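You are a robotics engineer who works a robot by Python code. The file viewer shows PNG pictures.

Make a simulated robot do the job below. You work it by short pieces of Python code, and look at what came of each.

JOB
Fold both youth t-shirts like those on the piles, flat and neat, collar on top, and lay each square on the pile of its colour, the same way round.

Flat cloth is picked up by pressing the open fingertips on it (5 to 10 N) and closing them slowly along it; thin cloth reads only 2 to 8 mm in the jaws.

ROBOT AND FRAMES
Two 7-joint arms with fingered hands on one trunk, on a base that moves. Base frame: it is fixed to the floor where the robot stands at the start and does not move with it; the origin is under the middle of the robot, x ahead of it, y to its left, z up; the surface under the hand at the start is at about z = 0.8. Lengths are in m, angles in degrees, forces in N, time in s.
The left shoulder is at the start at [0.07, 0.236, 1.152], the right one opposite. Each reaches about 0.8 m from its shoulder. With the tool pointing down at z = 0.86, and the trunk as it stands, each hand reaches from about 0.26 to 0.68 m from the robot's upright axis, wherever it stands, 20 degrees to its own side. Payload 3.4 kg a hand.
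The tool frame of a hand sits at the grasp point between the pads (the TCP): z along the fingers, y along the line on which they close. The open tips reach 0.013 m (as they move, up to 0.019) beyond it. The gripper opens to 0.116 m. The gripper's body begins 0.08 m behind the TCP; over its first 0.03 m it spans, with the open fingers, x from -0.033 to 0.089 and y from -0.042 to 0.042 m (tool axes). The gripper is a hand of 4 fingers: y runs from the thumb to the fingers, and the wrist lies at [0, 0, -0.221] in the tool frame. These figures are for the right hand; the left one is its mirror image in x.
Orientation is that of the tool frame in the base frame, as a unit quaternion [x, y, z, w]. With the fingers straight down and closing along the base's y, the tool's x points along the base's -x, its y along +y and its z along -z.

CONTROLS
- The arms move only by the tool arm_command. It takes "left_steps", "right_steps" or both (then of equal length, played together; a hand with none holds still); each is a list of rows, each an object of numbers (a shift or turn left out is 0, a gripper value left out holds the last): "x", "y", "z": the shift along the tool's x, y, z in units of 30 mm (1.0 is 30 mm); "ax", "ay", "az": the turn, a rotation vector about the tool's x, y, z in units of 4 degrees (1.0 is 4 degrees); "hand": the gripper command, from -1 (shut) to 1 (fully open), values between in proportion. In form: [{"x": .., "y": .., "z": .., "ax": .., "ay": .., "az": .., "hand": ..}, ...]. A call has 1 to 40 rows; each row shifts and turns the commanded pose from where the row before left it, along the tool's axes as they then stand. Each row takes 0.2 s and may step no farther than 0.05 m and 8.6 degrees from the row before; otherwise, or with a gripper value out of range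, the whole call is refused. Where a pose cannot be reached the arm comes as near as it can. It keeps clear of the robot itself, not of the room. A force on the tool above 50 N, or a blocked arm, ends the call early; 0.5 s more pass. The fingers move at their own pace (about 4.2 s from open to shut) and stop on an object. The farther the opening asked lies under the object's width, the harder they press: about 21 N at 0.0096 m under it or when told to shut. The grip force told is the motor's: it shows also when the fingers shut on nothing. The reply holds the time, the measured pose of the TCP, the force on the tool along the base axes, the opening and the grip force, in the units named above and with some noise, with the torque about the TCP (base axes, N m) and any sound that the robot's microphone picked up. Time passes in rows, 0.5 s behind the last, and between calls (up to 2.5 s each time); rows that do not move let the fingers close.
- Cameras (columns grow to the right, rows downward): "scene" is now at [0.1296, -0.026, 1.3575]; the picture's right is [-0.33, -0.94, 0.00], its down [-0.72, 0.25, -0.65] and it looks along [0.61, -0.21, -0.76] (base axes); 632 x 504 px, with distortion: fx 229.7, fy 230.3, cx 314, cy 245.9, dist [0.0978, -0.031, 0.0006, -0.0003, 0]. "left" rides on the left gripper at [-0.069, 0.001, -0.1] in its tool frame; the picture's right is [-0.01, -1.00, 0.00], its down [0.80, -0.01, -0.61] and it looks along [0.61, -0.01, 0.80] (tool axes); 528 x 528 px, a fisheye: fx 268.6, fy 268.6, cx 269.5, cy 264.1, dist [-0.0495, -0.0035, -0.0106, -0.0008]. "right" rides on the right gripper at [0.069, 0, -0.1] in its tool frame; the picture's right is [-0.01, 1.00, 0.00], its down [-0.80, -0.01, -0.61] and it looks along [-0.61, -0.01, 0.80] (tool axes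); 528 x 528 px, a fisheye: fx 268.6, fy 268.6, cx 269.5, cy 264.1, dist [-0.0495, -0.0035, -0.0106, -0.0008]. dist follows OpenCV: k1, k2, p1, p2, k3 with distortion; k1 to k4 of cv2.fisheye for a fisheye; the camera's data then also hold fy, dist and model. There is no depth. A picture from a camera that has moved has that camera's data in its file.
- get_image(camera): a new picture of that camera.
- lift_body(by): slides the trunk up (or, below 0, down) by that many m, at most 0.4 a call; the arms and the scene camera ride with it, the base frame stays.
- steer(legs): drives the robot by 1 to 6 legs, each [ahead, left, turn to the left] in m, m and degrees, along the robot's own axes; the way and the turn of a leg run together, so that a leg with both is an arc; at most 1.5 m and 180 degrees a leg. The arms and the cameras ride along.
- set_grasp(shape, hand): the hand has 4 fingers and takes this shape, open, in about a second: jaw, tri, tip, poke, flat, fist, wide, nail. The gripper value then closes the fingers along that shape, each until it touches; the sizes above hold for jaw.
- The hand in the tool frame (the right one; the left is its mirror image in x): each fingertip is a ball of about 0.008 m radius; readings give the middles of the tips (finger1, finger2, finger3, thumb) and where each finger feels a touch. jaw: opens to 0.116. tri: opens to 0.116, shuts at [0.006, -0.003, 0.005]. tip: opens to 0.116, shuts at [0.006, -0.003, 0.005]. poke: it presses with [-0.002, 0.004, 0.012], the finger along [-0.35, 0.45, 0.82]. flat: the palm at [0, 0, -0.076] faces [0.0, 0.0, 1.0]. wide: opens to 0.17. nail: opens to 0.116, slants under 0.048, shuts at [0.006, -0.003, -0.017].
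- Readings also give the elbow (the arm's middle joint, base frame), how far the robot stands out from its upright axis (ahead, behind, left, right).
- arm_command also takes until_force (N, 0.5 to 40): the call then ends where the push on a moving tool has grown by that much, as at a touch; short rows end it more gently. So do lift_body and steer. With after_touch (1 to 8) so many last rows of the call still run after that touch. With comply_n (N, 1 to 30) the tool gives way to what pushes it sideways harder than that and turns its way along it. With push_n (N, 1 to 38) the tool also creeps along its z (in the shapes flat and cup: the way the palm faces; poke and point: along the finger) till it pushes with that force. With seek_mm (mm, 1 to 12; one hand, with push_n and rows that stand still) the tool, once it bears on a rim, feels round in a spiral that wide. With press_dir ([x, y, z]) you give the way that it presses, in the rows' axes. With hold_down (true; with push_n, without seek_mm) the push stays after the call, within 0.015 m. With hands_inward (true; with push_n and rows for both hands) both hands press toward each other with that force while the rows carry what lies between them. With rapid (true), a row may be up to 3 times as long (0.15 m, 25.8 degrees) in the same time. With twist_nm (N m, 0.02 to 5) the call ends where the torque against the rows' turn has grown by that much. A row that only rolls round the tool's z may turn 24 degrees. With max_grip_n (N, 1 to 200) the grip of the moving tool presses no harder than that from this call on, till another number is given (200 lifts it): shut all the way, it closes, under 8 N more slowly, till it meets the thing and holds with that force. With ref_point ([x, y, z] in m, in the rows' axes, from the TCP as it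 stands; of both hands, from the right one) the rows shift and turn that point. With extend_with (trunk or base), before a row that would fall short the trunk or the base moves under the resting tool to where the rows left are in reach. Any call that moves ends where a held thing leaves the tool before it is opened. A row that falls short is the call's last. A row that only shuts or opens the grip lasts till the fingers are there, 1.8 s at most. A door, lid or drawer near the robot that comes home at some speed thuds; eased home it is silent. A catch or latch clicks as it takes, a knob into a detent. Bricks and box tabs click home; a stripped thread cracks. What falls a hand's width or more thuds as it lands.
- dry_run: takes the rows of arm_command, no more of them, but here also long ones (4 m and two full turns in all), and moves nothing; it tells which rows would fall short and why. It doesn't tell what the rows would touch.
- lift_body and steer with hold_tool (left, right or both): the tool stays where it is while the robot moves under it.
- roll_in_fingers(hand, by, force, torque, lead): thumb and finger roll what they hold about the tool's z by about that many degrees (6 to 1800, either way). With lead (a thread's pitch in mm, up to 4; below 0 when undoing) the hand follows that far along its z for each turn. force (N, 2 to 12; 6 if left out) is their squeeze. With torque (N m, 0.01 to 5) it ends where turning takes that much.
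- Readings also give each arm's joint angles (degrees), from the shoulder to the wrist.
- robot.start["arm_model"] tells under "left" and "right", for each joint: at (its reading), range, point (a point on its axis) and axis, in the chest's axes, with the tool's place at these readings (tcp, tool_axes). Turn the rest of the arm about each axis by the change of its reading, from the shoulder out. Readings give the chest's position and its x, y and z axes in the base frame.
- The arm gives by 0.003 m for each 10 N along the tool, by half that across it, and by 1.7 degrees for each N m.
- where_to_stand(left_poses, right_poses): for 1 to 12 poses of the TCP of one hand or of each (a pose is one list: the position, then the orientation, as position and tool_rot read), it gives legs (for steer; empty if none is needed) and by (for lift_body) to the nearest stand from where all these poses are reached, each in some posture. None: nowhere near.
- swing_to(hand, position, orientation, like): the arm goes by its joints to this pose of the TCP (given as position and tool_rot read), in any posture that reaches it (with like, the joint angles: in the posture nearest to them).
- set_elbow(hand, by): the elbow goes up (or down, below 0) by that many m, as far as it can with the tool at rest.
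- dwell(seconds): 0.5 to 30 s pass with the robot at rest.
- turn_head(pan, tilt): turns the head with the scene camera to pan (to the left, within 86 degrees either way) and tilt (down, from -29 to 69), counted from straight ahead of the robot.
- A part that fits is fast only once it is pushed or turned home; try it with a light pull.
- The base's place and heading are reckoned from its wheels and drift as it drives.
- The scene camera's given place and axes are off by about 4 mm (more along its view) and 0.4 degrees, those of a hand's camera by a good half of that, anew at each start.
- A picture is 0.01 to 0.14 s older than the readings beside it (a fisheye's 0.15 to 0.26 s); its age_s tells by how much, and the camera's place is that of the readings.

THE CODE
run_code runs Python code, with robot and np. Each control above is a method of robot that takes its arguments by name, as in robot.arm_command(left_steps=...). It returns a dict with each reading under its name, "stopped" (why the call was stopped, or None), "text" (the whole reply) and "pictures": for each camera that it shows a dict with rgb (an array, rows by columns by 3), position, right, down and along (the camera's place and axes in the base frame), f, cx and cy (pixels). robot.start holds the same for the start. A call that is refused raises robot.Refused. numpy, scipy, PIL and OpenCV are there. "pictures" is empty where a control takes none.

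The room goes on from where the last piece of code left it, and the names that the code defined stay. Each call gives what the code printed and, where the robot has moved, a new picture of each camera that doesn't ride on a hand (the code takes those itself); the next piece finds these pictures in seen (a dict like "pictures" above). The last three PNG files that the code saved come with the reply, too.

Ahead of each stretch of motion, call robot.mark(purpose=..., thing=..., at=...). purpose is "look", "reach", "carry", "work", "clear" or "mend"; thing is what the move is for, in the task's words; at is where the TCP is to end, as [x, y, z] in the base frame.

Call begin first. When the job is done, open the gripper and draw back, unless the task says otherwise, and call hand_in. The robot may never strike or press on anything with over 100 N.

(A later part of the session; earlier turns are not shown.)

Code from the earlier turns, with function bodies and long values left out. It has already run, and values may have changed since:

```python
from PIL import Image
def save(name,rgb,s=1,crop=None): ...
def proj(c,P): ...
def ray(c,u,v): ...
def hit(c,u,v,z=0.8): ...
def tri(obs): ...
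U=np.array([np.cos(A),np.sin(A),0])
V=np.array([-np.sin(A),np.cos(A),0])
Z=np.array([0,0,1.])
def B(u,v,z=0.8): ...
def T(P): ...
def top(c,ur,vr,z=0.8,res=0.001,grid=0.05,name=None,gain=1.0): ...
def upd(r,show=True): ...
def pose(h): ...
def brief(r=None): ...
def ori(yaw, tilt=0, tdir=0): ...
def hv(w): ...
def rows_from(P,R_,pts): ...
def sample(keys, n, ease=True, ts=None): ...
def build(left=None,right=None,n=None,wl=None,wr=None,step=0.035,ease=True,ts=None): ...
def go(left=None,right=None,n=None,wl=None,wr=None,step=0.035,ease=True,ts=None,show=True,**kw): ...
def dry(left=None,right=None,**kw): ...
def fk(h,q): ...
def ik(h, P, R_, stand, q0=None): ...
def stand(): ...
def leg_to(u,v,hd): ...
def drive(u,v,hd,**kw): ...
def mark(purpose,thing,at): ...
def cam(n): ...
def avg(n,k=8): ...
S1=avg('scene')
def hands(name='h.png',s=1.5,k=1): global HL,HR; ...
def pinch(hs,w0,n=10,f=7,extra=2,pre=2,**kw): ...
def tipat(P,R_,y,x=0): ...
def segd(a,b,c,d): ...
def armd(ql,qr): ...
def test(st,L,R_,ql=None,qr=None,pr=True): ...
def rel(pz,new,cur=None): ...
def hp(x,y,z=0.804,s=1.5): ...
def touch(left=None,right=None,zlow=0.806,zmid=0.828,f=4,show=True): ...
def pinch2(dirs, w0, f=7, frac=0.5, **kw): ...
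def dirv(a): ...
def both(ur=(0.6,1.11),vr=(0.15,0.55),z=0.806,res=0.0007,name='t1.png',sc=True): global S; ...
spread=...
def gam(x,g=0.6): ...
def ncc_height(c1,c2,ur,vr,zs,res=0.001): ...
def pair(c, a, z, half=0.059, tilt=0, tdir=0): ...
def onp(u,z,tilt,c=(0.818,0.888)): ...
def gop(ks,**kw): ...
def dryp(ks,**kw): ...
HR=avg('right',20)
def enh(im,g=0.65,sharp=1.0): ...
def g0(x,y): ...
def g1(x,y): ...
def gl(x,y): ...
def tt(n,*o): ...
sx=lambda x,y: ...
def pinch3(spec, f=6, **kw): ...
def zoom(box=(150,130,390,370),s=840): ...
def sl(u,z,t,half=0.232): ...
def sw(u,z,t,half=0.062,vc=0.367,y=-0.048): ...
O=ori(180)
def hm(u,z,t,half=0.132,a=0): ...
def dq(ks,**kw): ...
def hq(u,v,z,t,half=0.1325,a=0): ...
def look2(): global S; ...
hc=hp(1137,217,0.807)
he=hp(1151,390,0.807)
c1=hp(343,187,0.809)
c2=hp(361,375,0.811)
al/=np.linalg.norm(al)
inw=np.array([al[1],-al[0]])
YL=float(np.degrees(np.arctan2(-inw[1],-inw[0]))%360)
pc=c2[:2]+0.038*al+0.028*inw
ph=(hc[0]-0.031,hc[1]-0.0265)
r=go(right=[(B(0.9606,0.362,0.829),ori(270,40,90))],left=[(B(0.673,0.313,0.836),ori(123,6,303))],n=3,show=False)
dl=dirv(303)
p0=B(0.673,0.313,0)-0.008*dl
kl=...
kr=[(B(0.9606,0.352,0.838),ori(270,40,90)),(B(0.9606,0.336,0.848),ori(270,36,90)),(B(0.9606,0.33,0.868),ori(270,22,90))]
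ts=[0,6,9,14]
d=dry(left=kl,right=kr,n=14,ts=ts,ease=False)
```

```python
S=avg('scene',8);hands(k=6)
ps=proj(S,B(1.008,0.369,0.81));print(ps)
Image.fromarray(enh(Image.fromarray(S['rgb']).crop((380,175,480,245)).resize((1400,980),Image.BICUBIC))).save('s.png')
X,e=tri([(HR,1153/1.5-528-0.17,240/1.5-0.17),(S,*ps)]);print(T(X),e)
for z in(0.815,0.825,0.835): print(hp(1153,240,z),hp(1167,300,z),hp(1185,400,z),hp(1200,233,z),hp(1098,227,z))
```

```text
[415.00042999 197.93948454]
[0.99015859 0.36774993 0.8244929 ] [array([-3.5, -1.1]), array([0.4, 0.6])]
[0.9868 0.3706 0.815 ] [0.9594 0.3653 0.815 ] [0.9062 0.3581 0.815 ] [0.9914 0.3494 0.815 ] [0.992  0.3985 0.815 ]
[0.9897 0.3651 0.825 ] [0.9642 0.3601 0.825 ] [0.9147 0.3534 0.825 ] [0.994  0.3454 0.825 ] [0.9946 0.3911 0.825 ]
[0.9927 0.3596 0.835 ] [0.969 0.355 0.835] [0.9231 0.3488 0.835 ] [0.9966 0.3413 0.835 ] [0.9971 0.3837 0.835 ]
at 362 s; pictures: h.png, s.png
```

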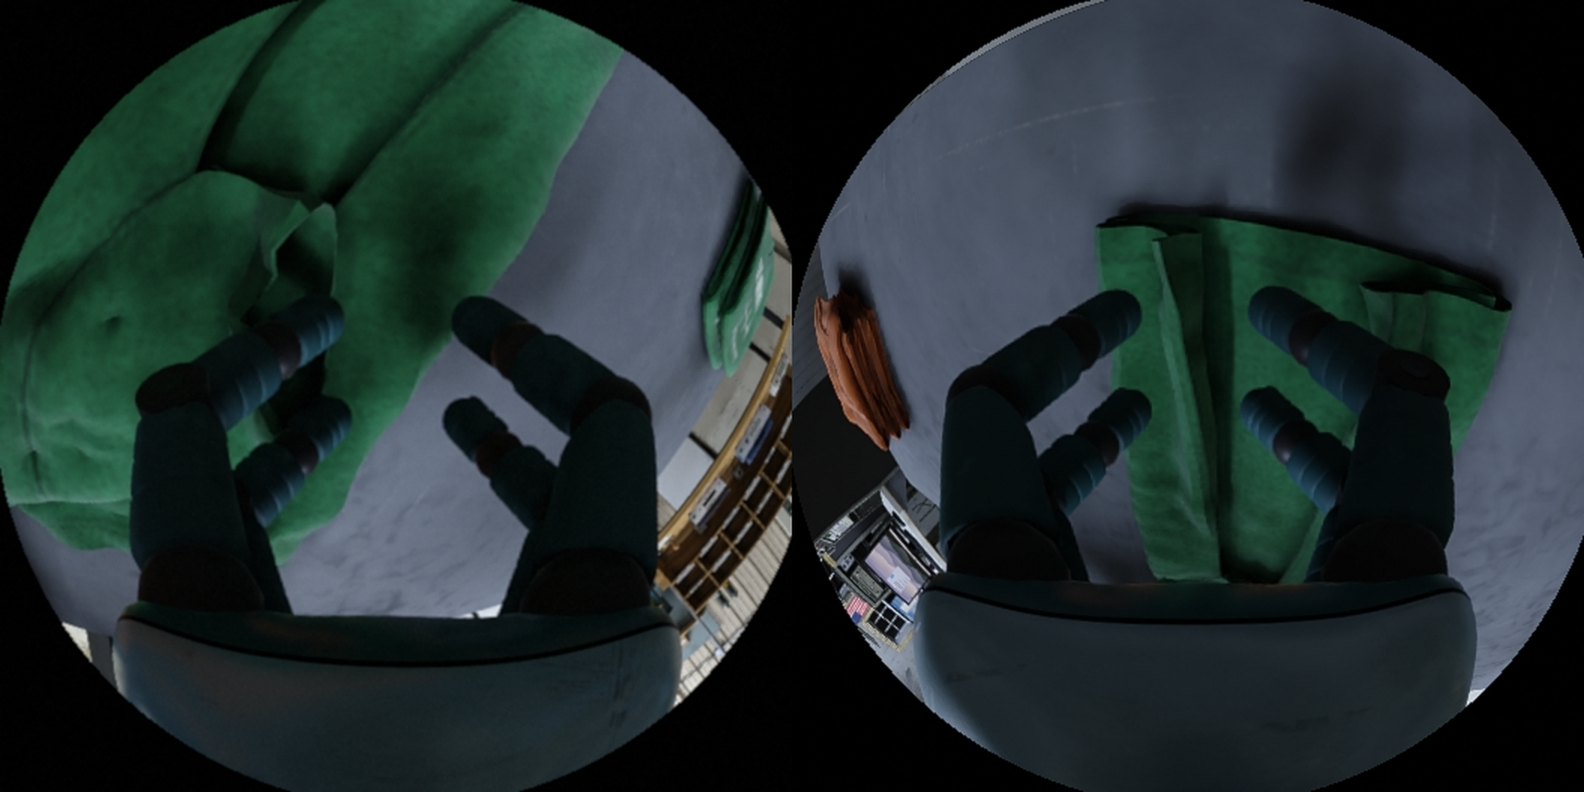

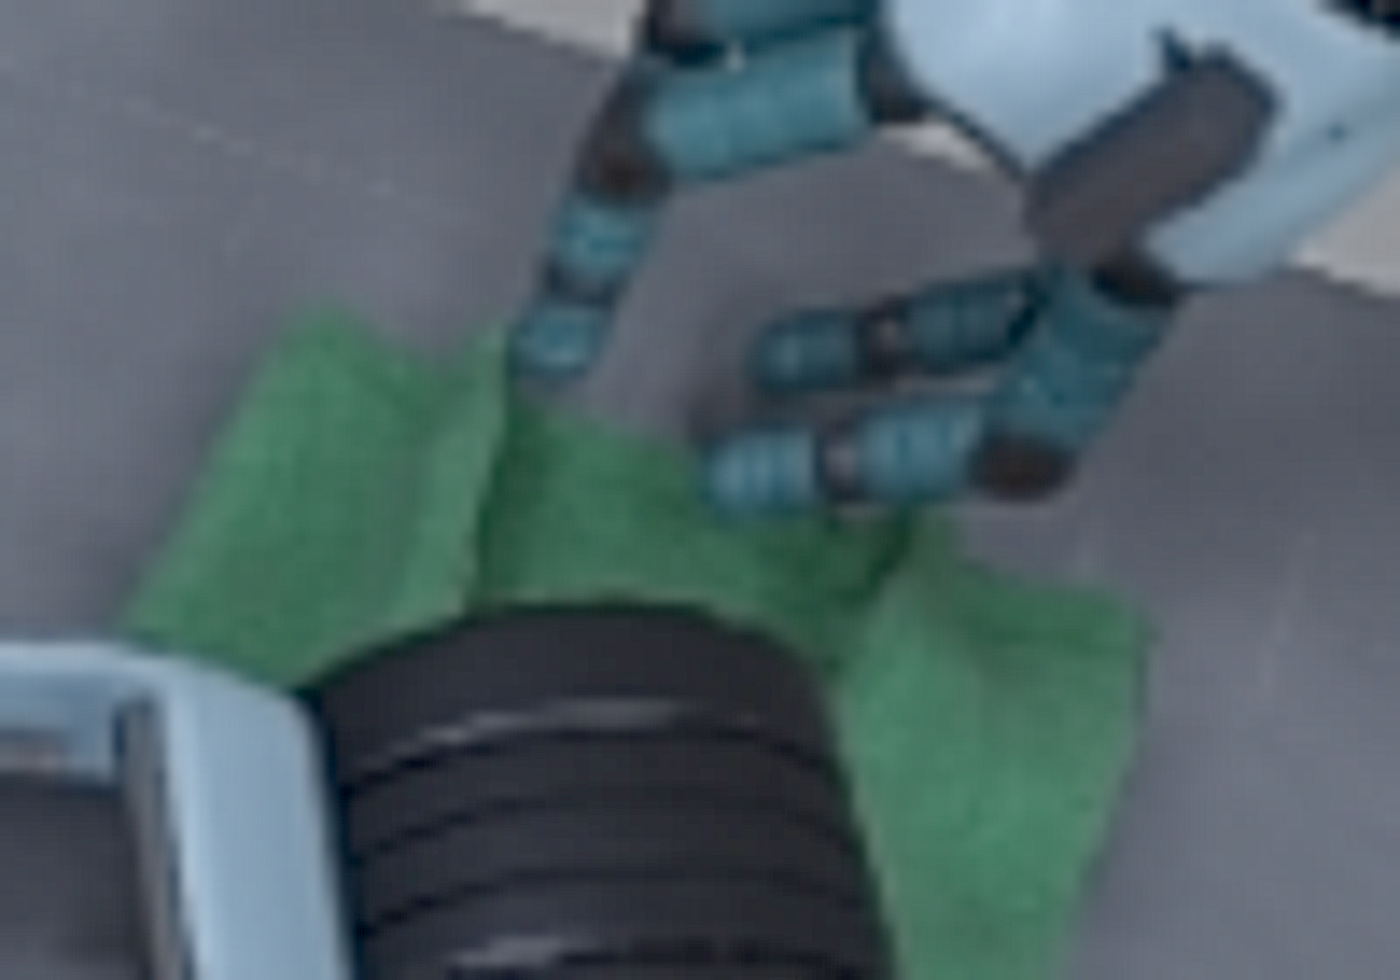

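```python
Ro=ori(270,4,270);Pl,Rl=pose('left')
kr=[(B(0.961,0.368,0.866),ori(270,8,90)),(B(0.961,0.3855,0.848),Ro),(B(0.961,0.3845,0.824),Ro)]
kl=[(Pl+0.012*Z+0.01*dl,Rl),(B(0.712,0.262,0.885),ori(123,18,303)),(B(0.70,0.285,0.895),ori(125,8,303))]
d=dry(left=kl,right=kr,n=11,ts=[0,5,8,11])
if 'every row' in d['text']:
    mark('mend','green t-shirt left hem corner',B(0.961,0.36,0.824))
    r=go(left=kl,right=kr,n=11,ts=[0,5,8,11],wr=0.012,show=False);print(r['stopped'])
    if r['stopped'] is None:
        upd(robot.arm_command(right_steps=spread('right',0.012,0.054,-V)))
    hands(k=3);both((0.53,1.03),(0.15,0.55),z=0.81,res=0.00065);zoom((100,60,440,400))
```

```text
11 rows: left hand would fall short: row 9, 10, 11 (row 9: the arm would meet the robot's body; short by 0.005 m and 2.0 degrees; no clear posture reaches the last pose from here; it does with the base -0.071 m ahead and -0.071 to the left; it does with the tool turned by [-14.0, -4.0, 0.0] degrees about the base axes; with extend_with the robot looks for a place from which the rows are in reach)
left fingertips at the last pose, as now bent (base frame): [[0.767, 0.058, 0.887], [0.731, 0.048, 0.887], [0.742, 0.004, 0.894], [0.778, 0.014, 0.894]]
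right fingertips at the last pose, as now bent (base frame): [[1.045, 0.008, 0.821], [1.009, 0.021, 0.821], [1.024, 0.064, 0.817], [1.059, 0.053, 0.818]]
at 362 s; pictures: scene
```

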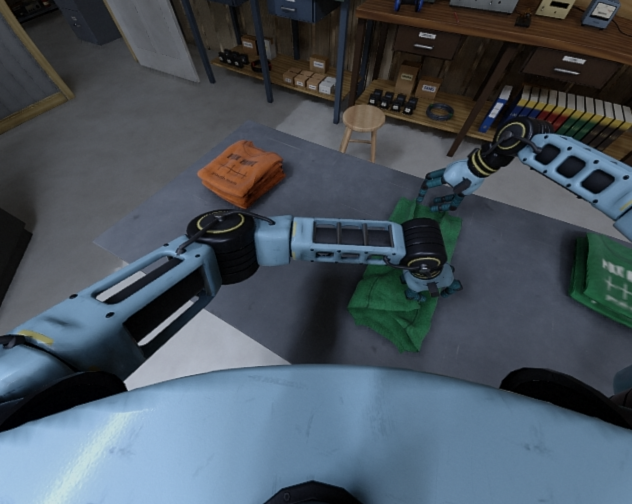

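```python
kl=[(Pl+0.014*Z+0.004*dl,Rl),(B(0.712,0.272,0.88),ori(123,23,303)),(B(0.705,0.305,0.89),ori(125,14,303))]
d=dry(left=kl,right=kr,n=11,ts=[0,5,8,11])
if 'every row' in d['text']:
    mark('mend','green t-shirt left hem corner',B(0.961,0.36,0.824))
    r=go(left=kl,right=kr,n=11,ts=[0,5,8,11],wr=0.012,show=False);print(r['stopped'])
    if r['stopped'] is None:
        upd(robot.arm_command(right_steps=spread('right',0.012,0.054,-V)))
    hands(k=3);both((0.53,1.03),(0.15,0.55),z=0.81,res=0.00065);zoom((100,60,440,400))
```

```text
11 rows: every row is in reach
left fingertips at the last pose, as now bent (base frame): [[0.779, 0.074, 0.879], [0.742, 0.064, 0.879], [0.754, 0.021, 0.891], [0.79, 0.031, 0.891]]
right fingertips at the last pose, as now bent (base frame): [[1.045, 0.008, 0.821], [1.009, 0.021, 0.821], [1.024, 0.064, 0.817], [1.059, 0.053, 0.818]]
None
t=367.0 stop=None 
 l T=[0.7044 0.3054 0.8902] zdir=[ 0.13 -0.21 -0.97] ydir=[-0.55  0.8  -0.25] w=0.0286 g=0.0 F=[-0.5  0.5  0.3] q=[  74  -15  -86   78 -108   80    7]
 r T=[0.9607 0.3639 0.824 ] zdir=[-0.   -0.07 -1.  ] ydir=[ 0.   -1.    0.07] w=0.0540 g=0.0 F=[0.9 0.4 0.3] q=[ 80  33 -94  53 -94  80 -40]
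 base T=[0.298 0.33 ] hd=29.2 chestz=1.159
  >right joints allow a turn about the tool's z of: [210.0, -130.0]
at 367 s; pictures: scene, h.png, t1.png, a.png
```

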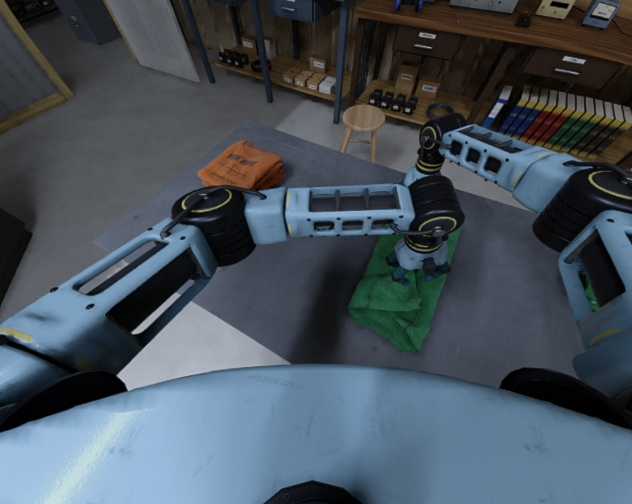

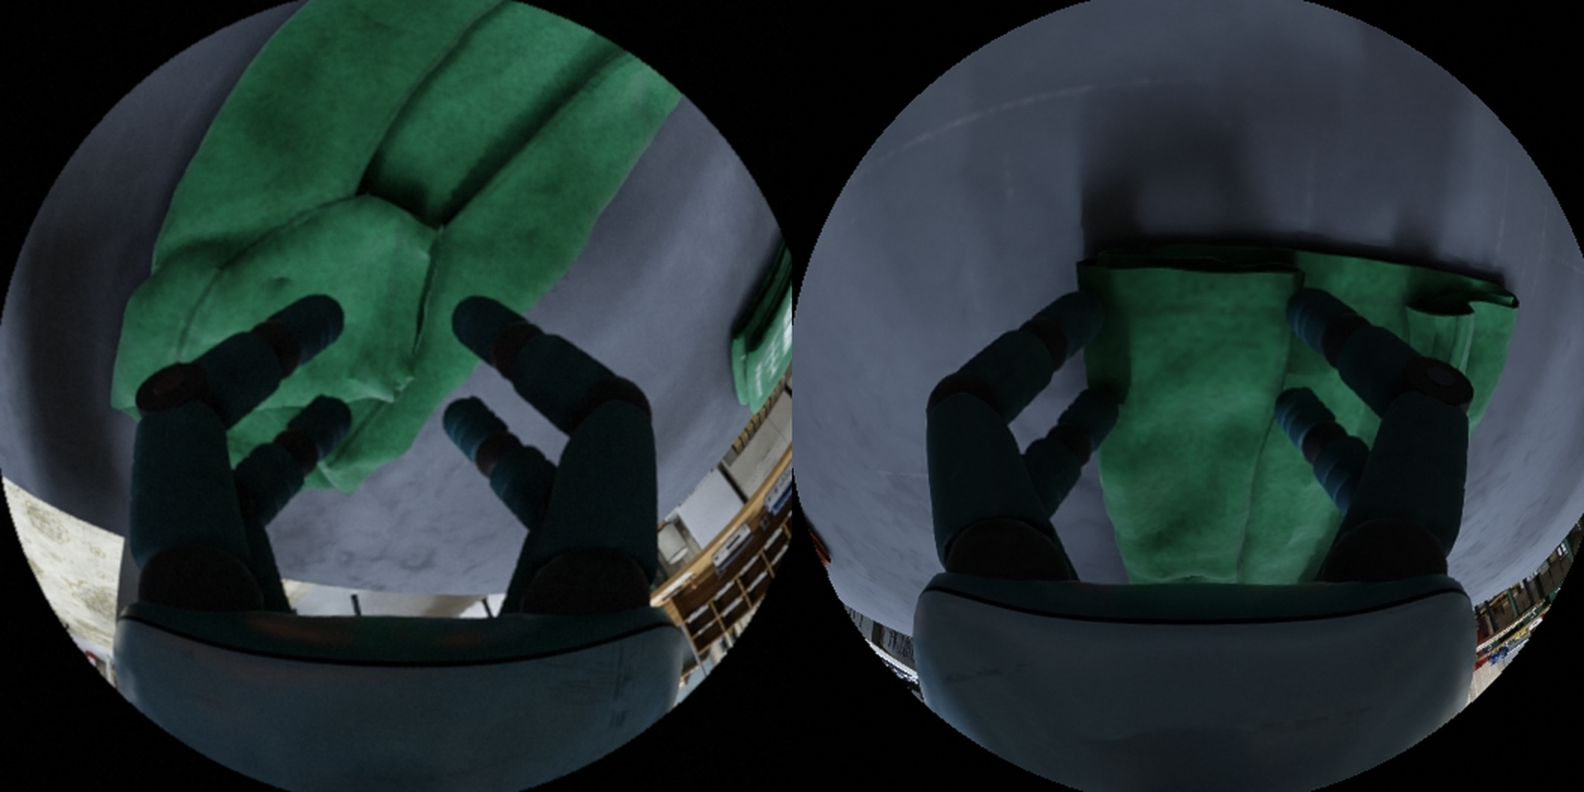

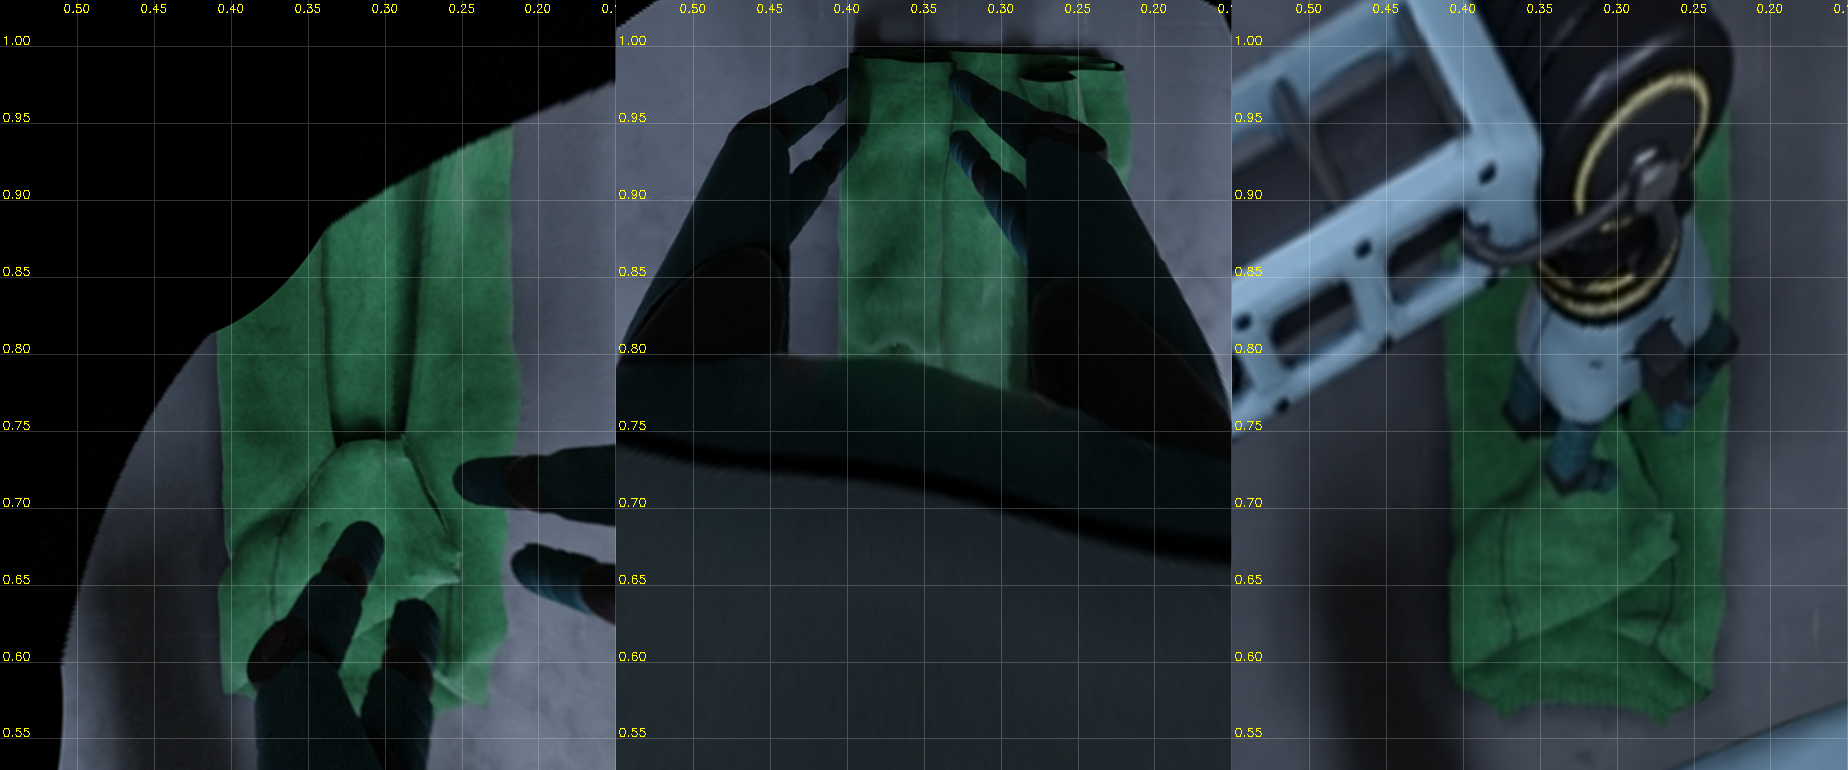

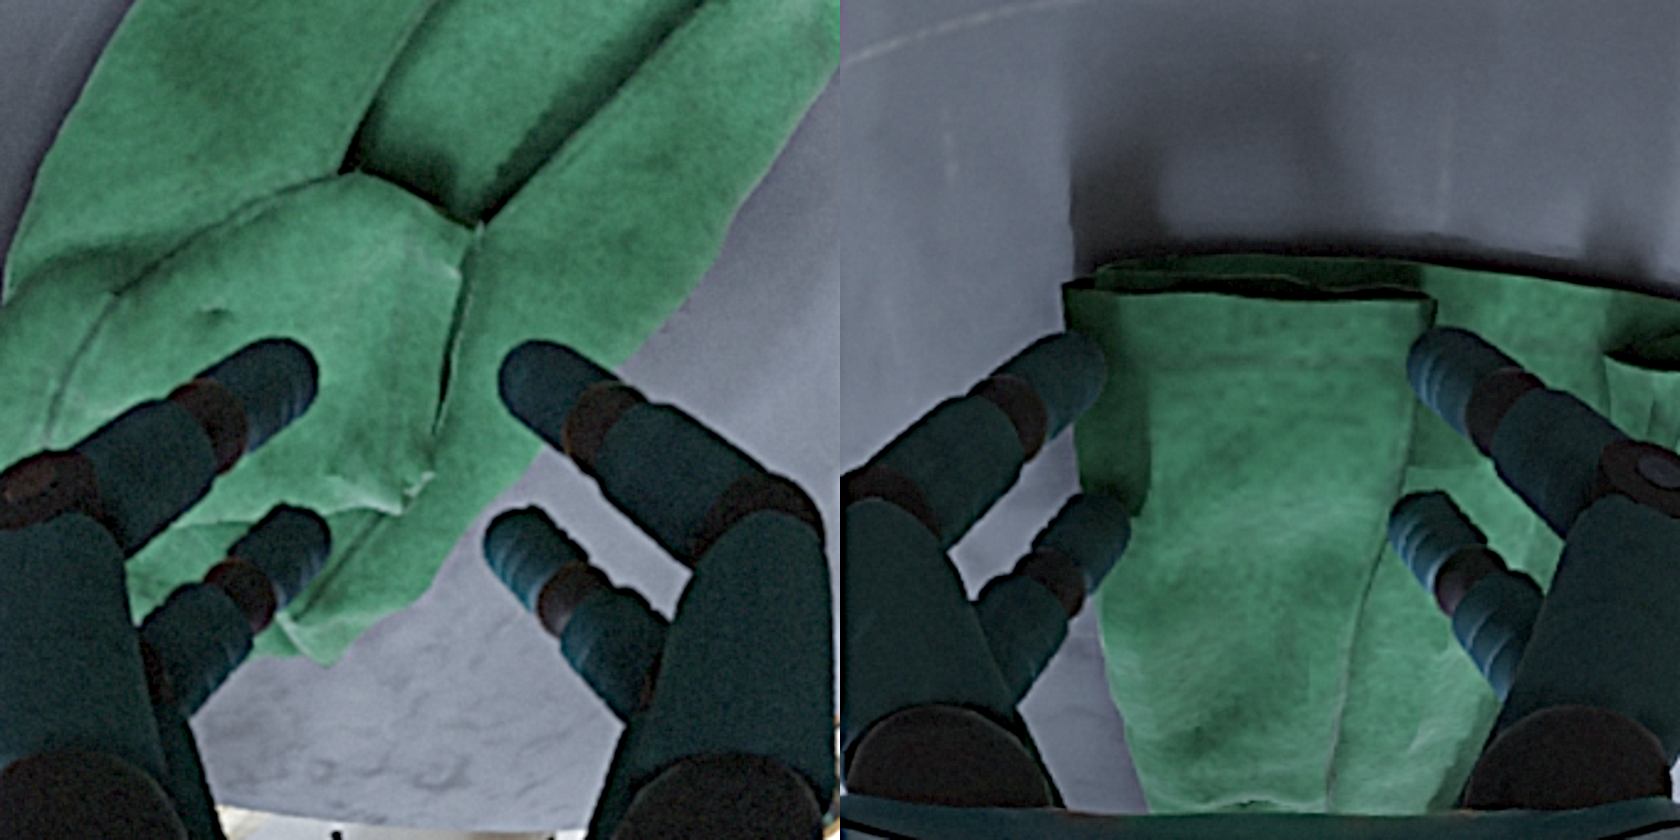

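```python
new=(0.368,0.317,0,stand()[3])
tl=(B(0.958,0.374,0.885),O);tr=(B(0.958,0.256,0.885),O)
def PP(u,z,t=0,vc=0.317): return pair((u,vc),0,z,half=0.059,tilt=t,tdir=180)
seq=[PP(0.958,0.885),PP(0.962,0.814),PP(0.88,0.92),PP(0.75,0.945),PP(0.64,0.84),PP(0.555,0.838,20),PP(0.78,0.89),PP(0.78,0.82,8)]
print(test(new,[s[0] for s in seq],[s[1] for s in seq],ql=[80,20,-95,60,-100,75,55],qr=[86,20,-104,60,-96,70,58]))
al,ar=rel(tl,new),rel(tr,new);print(T(al[0]),T(ar[0]))
Pr,Rr_=pose('right')
kl=[(B(0.715,0.37,0.895),ori(140,9,303)),(B(0.75,0.53,0.90),ori(175,3,303)),al];kr=[(Pr+0.03*Z,Rr_),(B(0.925,0.45,0.885),ori(240)),ar]
d=dry(left=kl,right=kr,step=0.045,ts=[0,0.25,0.62,1])
```

```text
[ 84.   5. -91.  45. -93.  85.  40.] 0.0 [ 87.   5. -98.  45. -86.  83.  40.] 0.0 0.118
[ 77.  -1. -93.  33. -95.  78.  34.] 0.0 [ 80.  -1. -99.  33. -88.  76.  34.] 0.0 0.118
[ 87.  21. -89.  80. -92.  89.  59.] 0.0 [ 92.  20. -97.  80. -87.  85.  59.] 0.0 0.118
[ 89.  32. -88. 114. -90.  92.  83.] 0.0 [ 97.  32. -95. 114. -86.  86.  82.] 0.0 0.118
[  77.   33. -100.  132. -110.   85.  101.] 0.0 [  85.   31. -107.  132. -106.   79.  103.] 0.0 0.118
[ 71.  33. -99. 132. -95.  83. 100.] 0.0 [  78.   31. -105.  132.  -92.   77.  100.] 0.0 0.118
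[ 84.  30. -92. 107. -96.  87.  77.] 0.0 [ 90.  29. -99. 107. -92.  82.  77.] 0.0 0.118
[ 76.  26. -95.  95. -95.  83.  69.] 0.0 [  82.   25. -102.   95.  -91.   78.   70.] 0.0 0.118
(np.float64(0.0), np.float64(0.118), 33)
[0.78501548 0.66736558 0.885     ] [0.84258292 0.56436078 0.885     ]
15 rows: every row is in reach
left fingertips at the last pose, as now bent (base frame): [[0.938, 0.378, 0.881], [0.945, 0.34, 0.881], [0.99, 0.348, 0.881], [0.984, 0.384, 0.881]]
right fingertips at the last pose, as now bent (base frame): [[0.952, 0.221, 0.88], [0.946, 0.258, 0.88], [1.015, 0.27, 0.88], [1.021, 0.233, 0.88]]
at 367 s; pictures: scene
```

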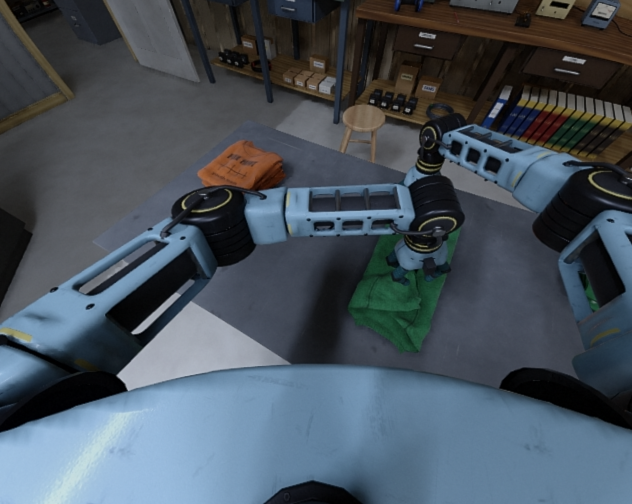

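```python
b=build(kl,kr,step=0.045,ts=[0,0.25,0.62,1],wl=0.036)
b['right_steps'][5]['hand']=hv(0.036)
mark('reach','green t-shirt hem',B(0.962,0.374,0.815))
r=upd(robot.arm_command(**b))
if r['stopped'] is None:
    drive(*new[:3])
    hands(k=4);both((0.53,1.03),(0.15,0.5),z=0.812,res=0.00065);zoom((100,60,440,400))
```

```text
t=371.7 stop=None 
 l T=[0.7849 0.6678 0.8863] zdir=[ 0.  0. -1.] ydir=[-0.87 -0.49 -0.  ] w=0.0346 g=0.0 F=[-0.2 -0.1  0. ] q=[  80    6  -80   49 -104   90   42]
 r T=[0.843  0.5638 0.8849] zdir=[-0. -0. -1.] ydir=[-0.87 -0.49  0.01] w=0.0378 g=0.0 F=[ 1.3 -0.8  0.3] q=[ 86   9 -92  51 -92  85  42]
 base T=[0.298 0.33 ] hd=29.2 chestz=1.159
  >left joints allow a turn about the tool's z of: [210.0, -130.0]
  >right joints allow a turn about the tool's z of: [130.0, -210.0]
t=373.7 stop=None 
 l T=[0.955  0.3755 0.8868] zdir=[ 0.  0. -1.] ydir=[-1. -0. -0.] w=0.0346 g=0.0 F=[0.1 0.  0.2] q=[  80    6  -80   50 -104   90   42]
 r T=[0.9553 0.2566 0.8852] zdir=[-0. -0. -1.] ydir=[-1. -0.  0.] w=0.0378 g=0.0 F=[ 0.5 -0.7  0.2] q=[ 86   9 -92  51 -92  85  42]
 base T=[0.366 0.32 ] hd=0.2 chestz=1.159
at 374 s; pictures: scene, h.png, t1.png, a.png
```

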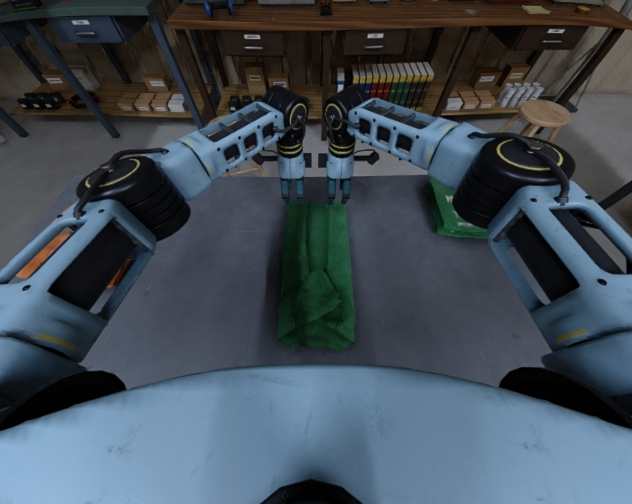

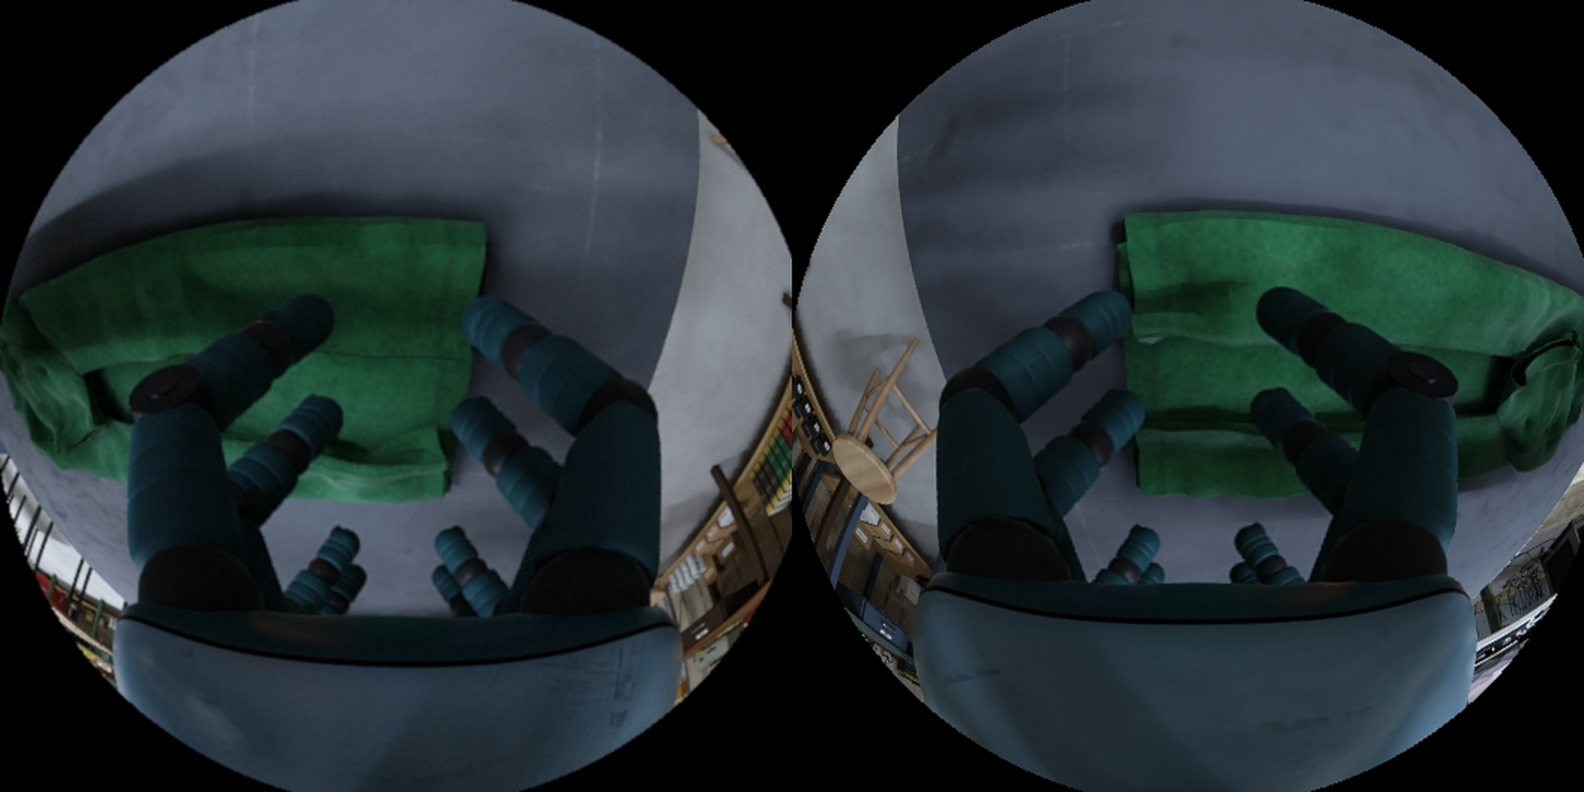

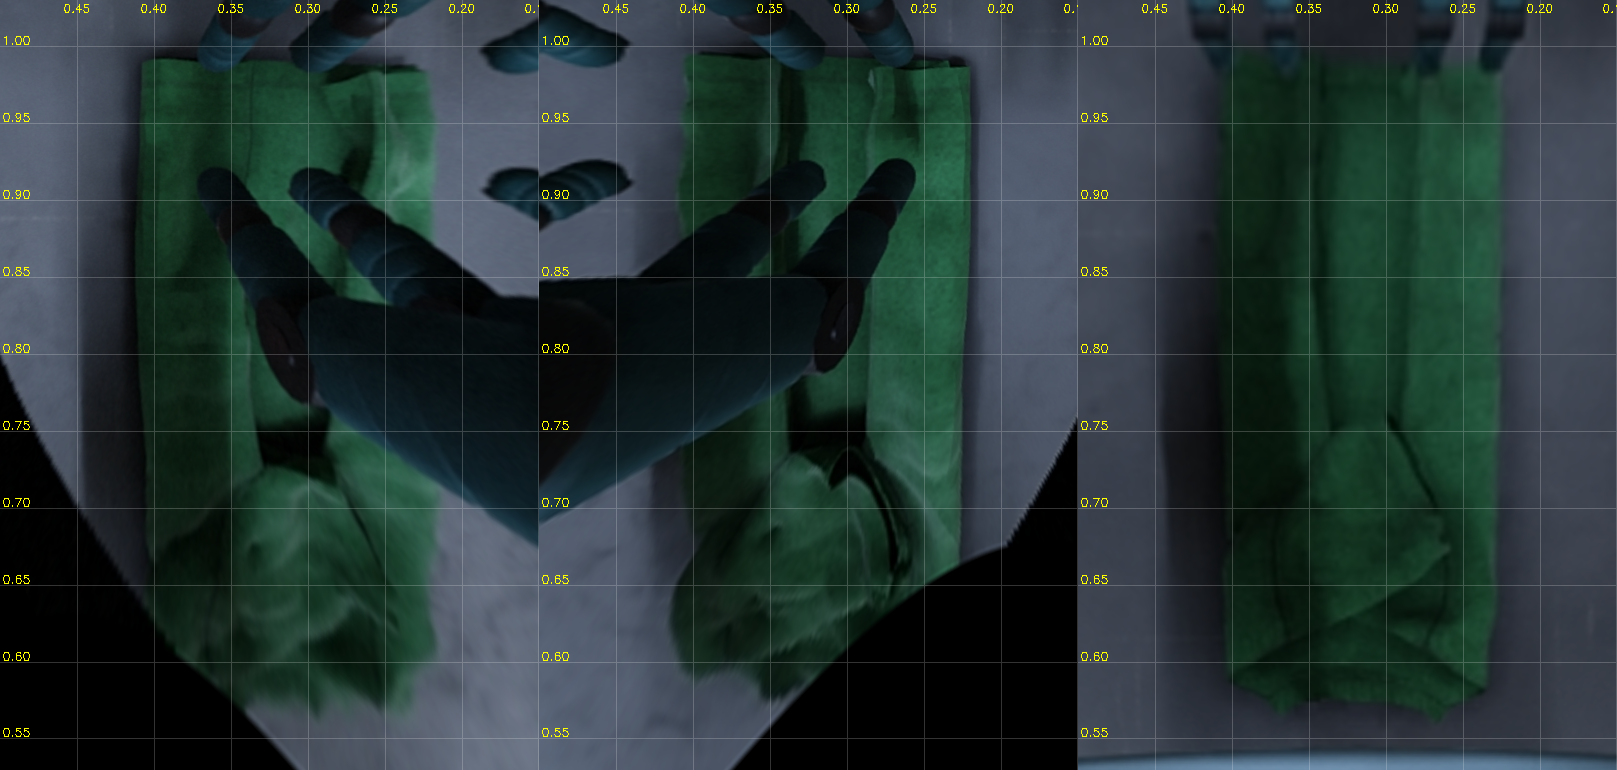

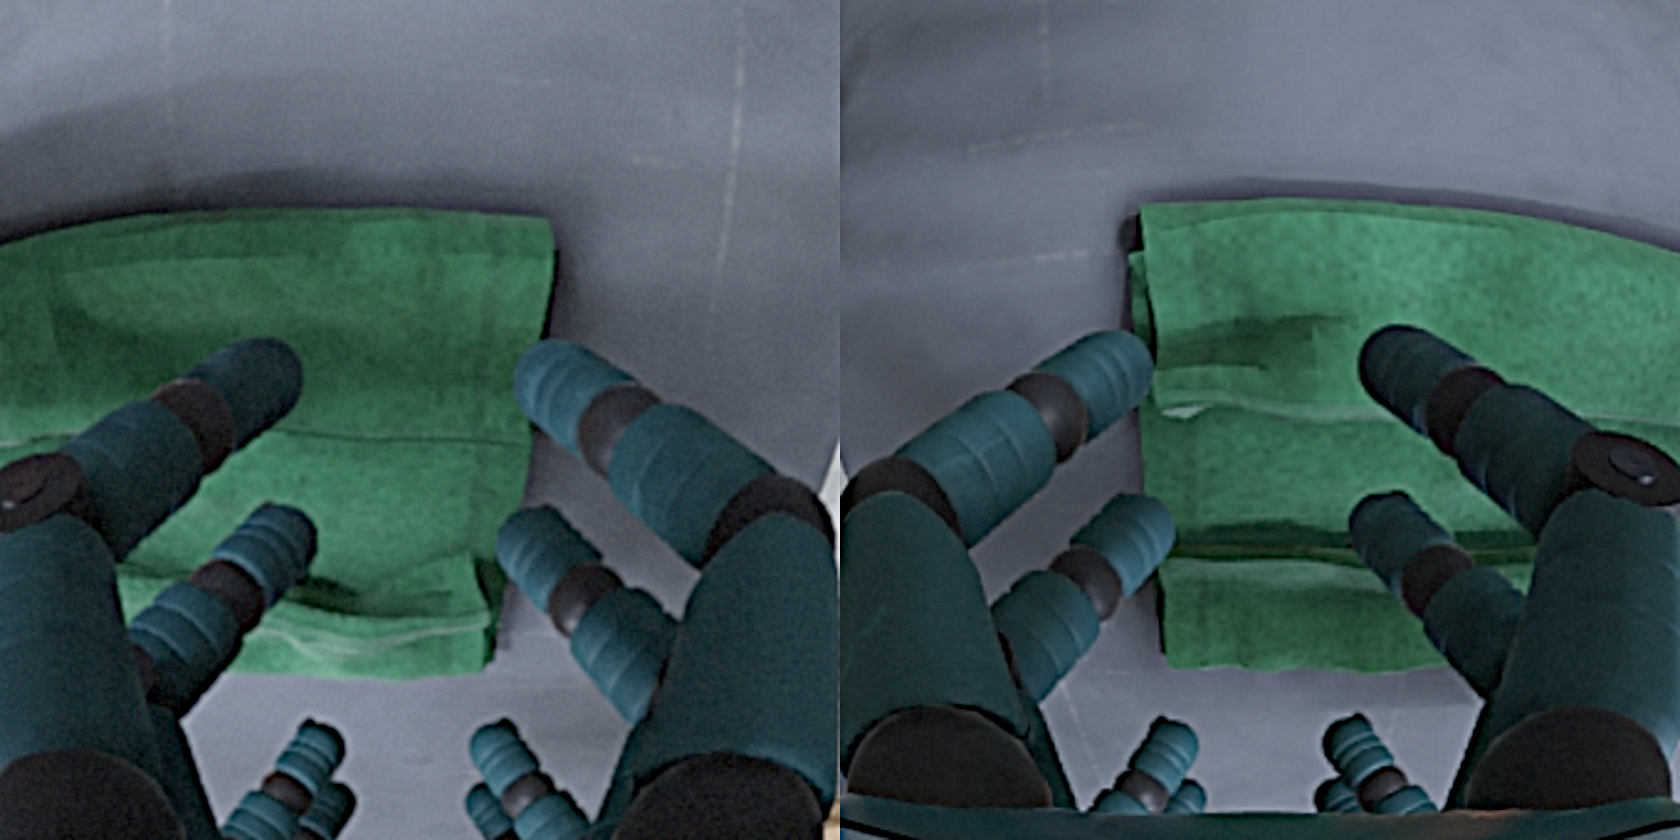

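```python
S=avg('scene',8)
a=top(S1,(0.80,1.10),(-0.28,0.02),z=0.828,res=0.0005,grid=0.02);b=top(S,(0.80,1.10),(-0.28,0.02),z=0.828,res=0.0005,grid=0.02);c=top(S,(0.72,1.02),(0.165,0.465),z=0.81,res=0.0005,grid=0.02)
Image.fromarray(enh(np.hstack([a,b,c]))).save('t1.png')
```

```text
at 374 s; pictures: t1.png
```

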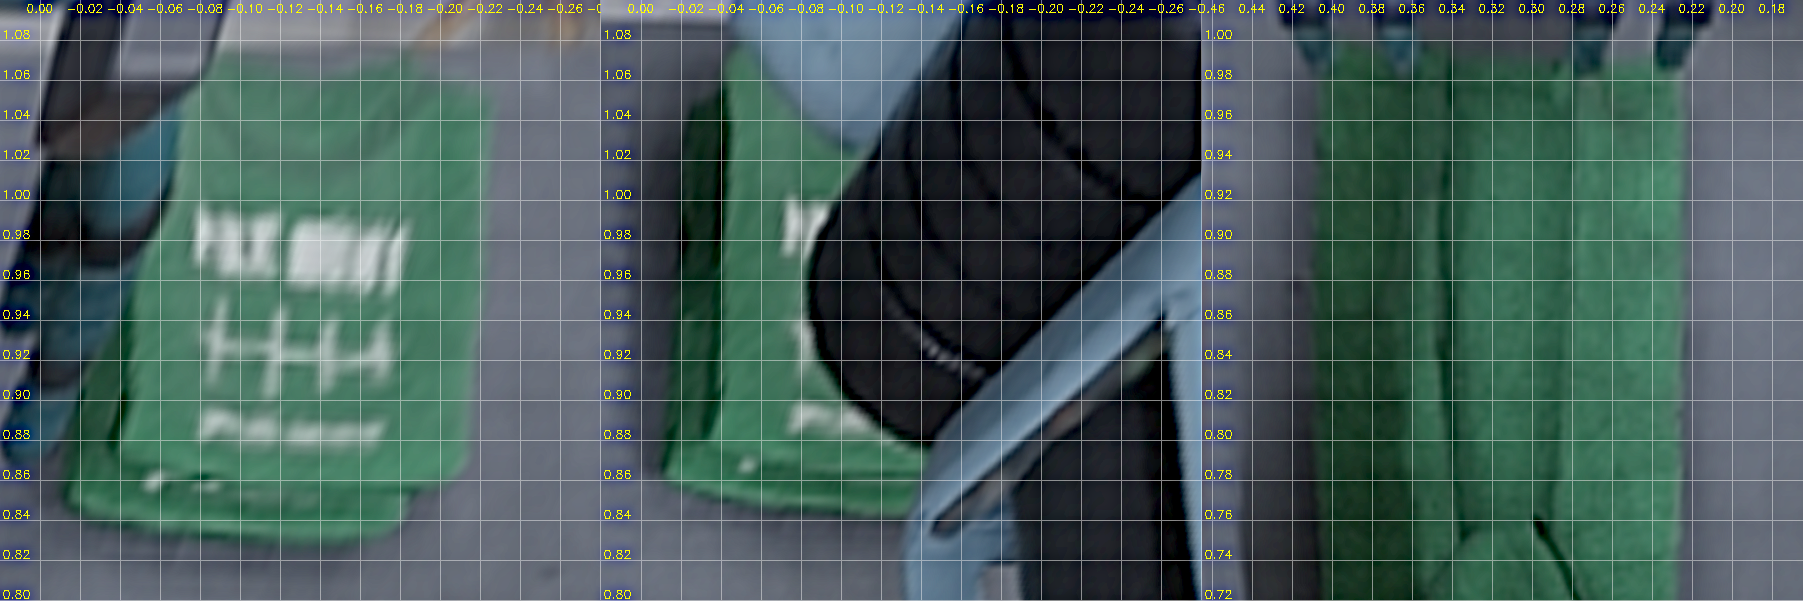

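```python
pl=(B(0.958,0.374),O);pr=(B(0.9545,0.256),O)
d=dry(left=[(B(0.958,0.374,0.83),O),(B(0.958,0.374,0.812),O)],right=[(B(0.9545,0.256,0.83),O),(B(0.9545,0.256,0.812),O)])
if 'every row' in d['text']:
    mark('reach','green t-shirt hem',B(0.958,0.374,0.817))
    r=touch(left=pl,right=pr,zmid=0.835)
    r=pinch2(dict(left=-U,right=-U),0.036,f=7,frac=0.6,max_grip_n=10)
    hands(k=2);both((0.53,1.03),(0.15,0.5),z=0.812,res=0.00065);zoom()
```

```text
3 rows: every row is in reach
left fingertips at the last pose, as now bent (base frame): [[1.01, 0.054, 0.807], [0.997, 0.018, 0.807], [1.046, 0.0, 0.807], [1.059, 0.035, 0.807]]
right fingertips at the last pose, as now bent (base frame): [[0.954, -0.092, 0.808], [0.967, -0.057, 0.808], [1.015, -0.074, 0.808], [1.003, -0.109, 0.808]]
t=377.4 stop=stopped in row 11 (right hand): the force on the tool changed by as much as was asked; the commanded pose now lies on the row's line, as far along as the tool got 
 l T=[0.9591 0.3731 0.818 ] zdir=[ 0.  0. -1.] ydir=[-1. -0. -0.] w=0.0370 g=0.0 F=[-0.5  0.   2. ] q=[  74    1  -82   39 -106   82   38]
 r T=[0.9556 0.2554 0.8175] zdir=[-0. -0. -1.] ydir=[-1. -0.  0.] w=0.0313 g=4.7 F=[ 0.7 -1.1  2.5] q=[ 79   6 -95  45 -94  78  40]
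 base T=[0.366 0.32 ] hd=0.2 chestz=1.159
  >left joints allow a turn about the tool's z of: [210.0, -130.0]
  >right joints allow a turn about the tool's z of: [130.0, -210.0]
  >stopped in row 11 (right hand): the force on the tool changed by as much as was asked; the commanded pose now lies on the row's line, as far along as the tool got
t=381.6 stop=None 
 l T=[0.9385 0.3732 0.8158] zdir=[ 0.01 -0.   -1.  ] ydir=[-1.   -0.   -0.01] w=0.0122 g=10.1 F=[ 2.4 -0.5  7.2] q=[  73    7  -83   52 -107   83   44]
 r T=[0.9349 0.2553 0.8159] zdir=[-0. -0. -1.] ydir=[-1. -0.  0.] w=0.0119 g=10.3 F=[ 2.2 -0.3  6.4] q=[ 79  11 -96  56 -95  78  46]
 base T=[0.366 0.32 ] hd=0.2 chestz=1.159
  >left_mean force: [1.81, -1.13, 6.83]
  >right_mean force: [2.08, -0.94, 6.44]
  >left joints allow a turn about the tool's z of: [210.0, -130.0]
  >right joints allow a turn about the tool's z of: [130.0, -210.0]
at 382 s; pictures: scene, h.png, t1.png, a.png
```

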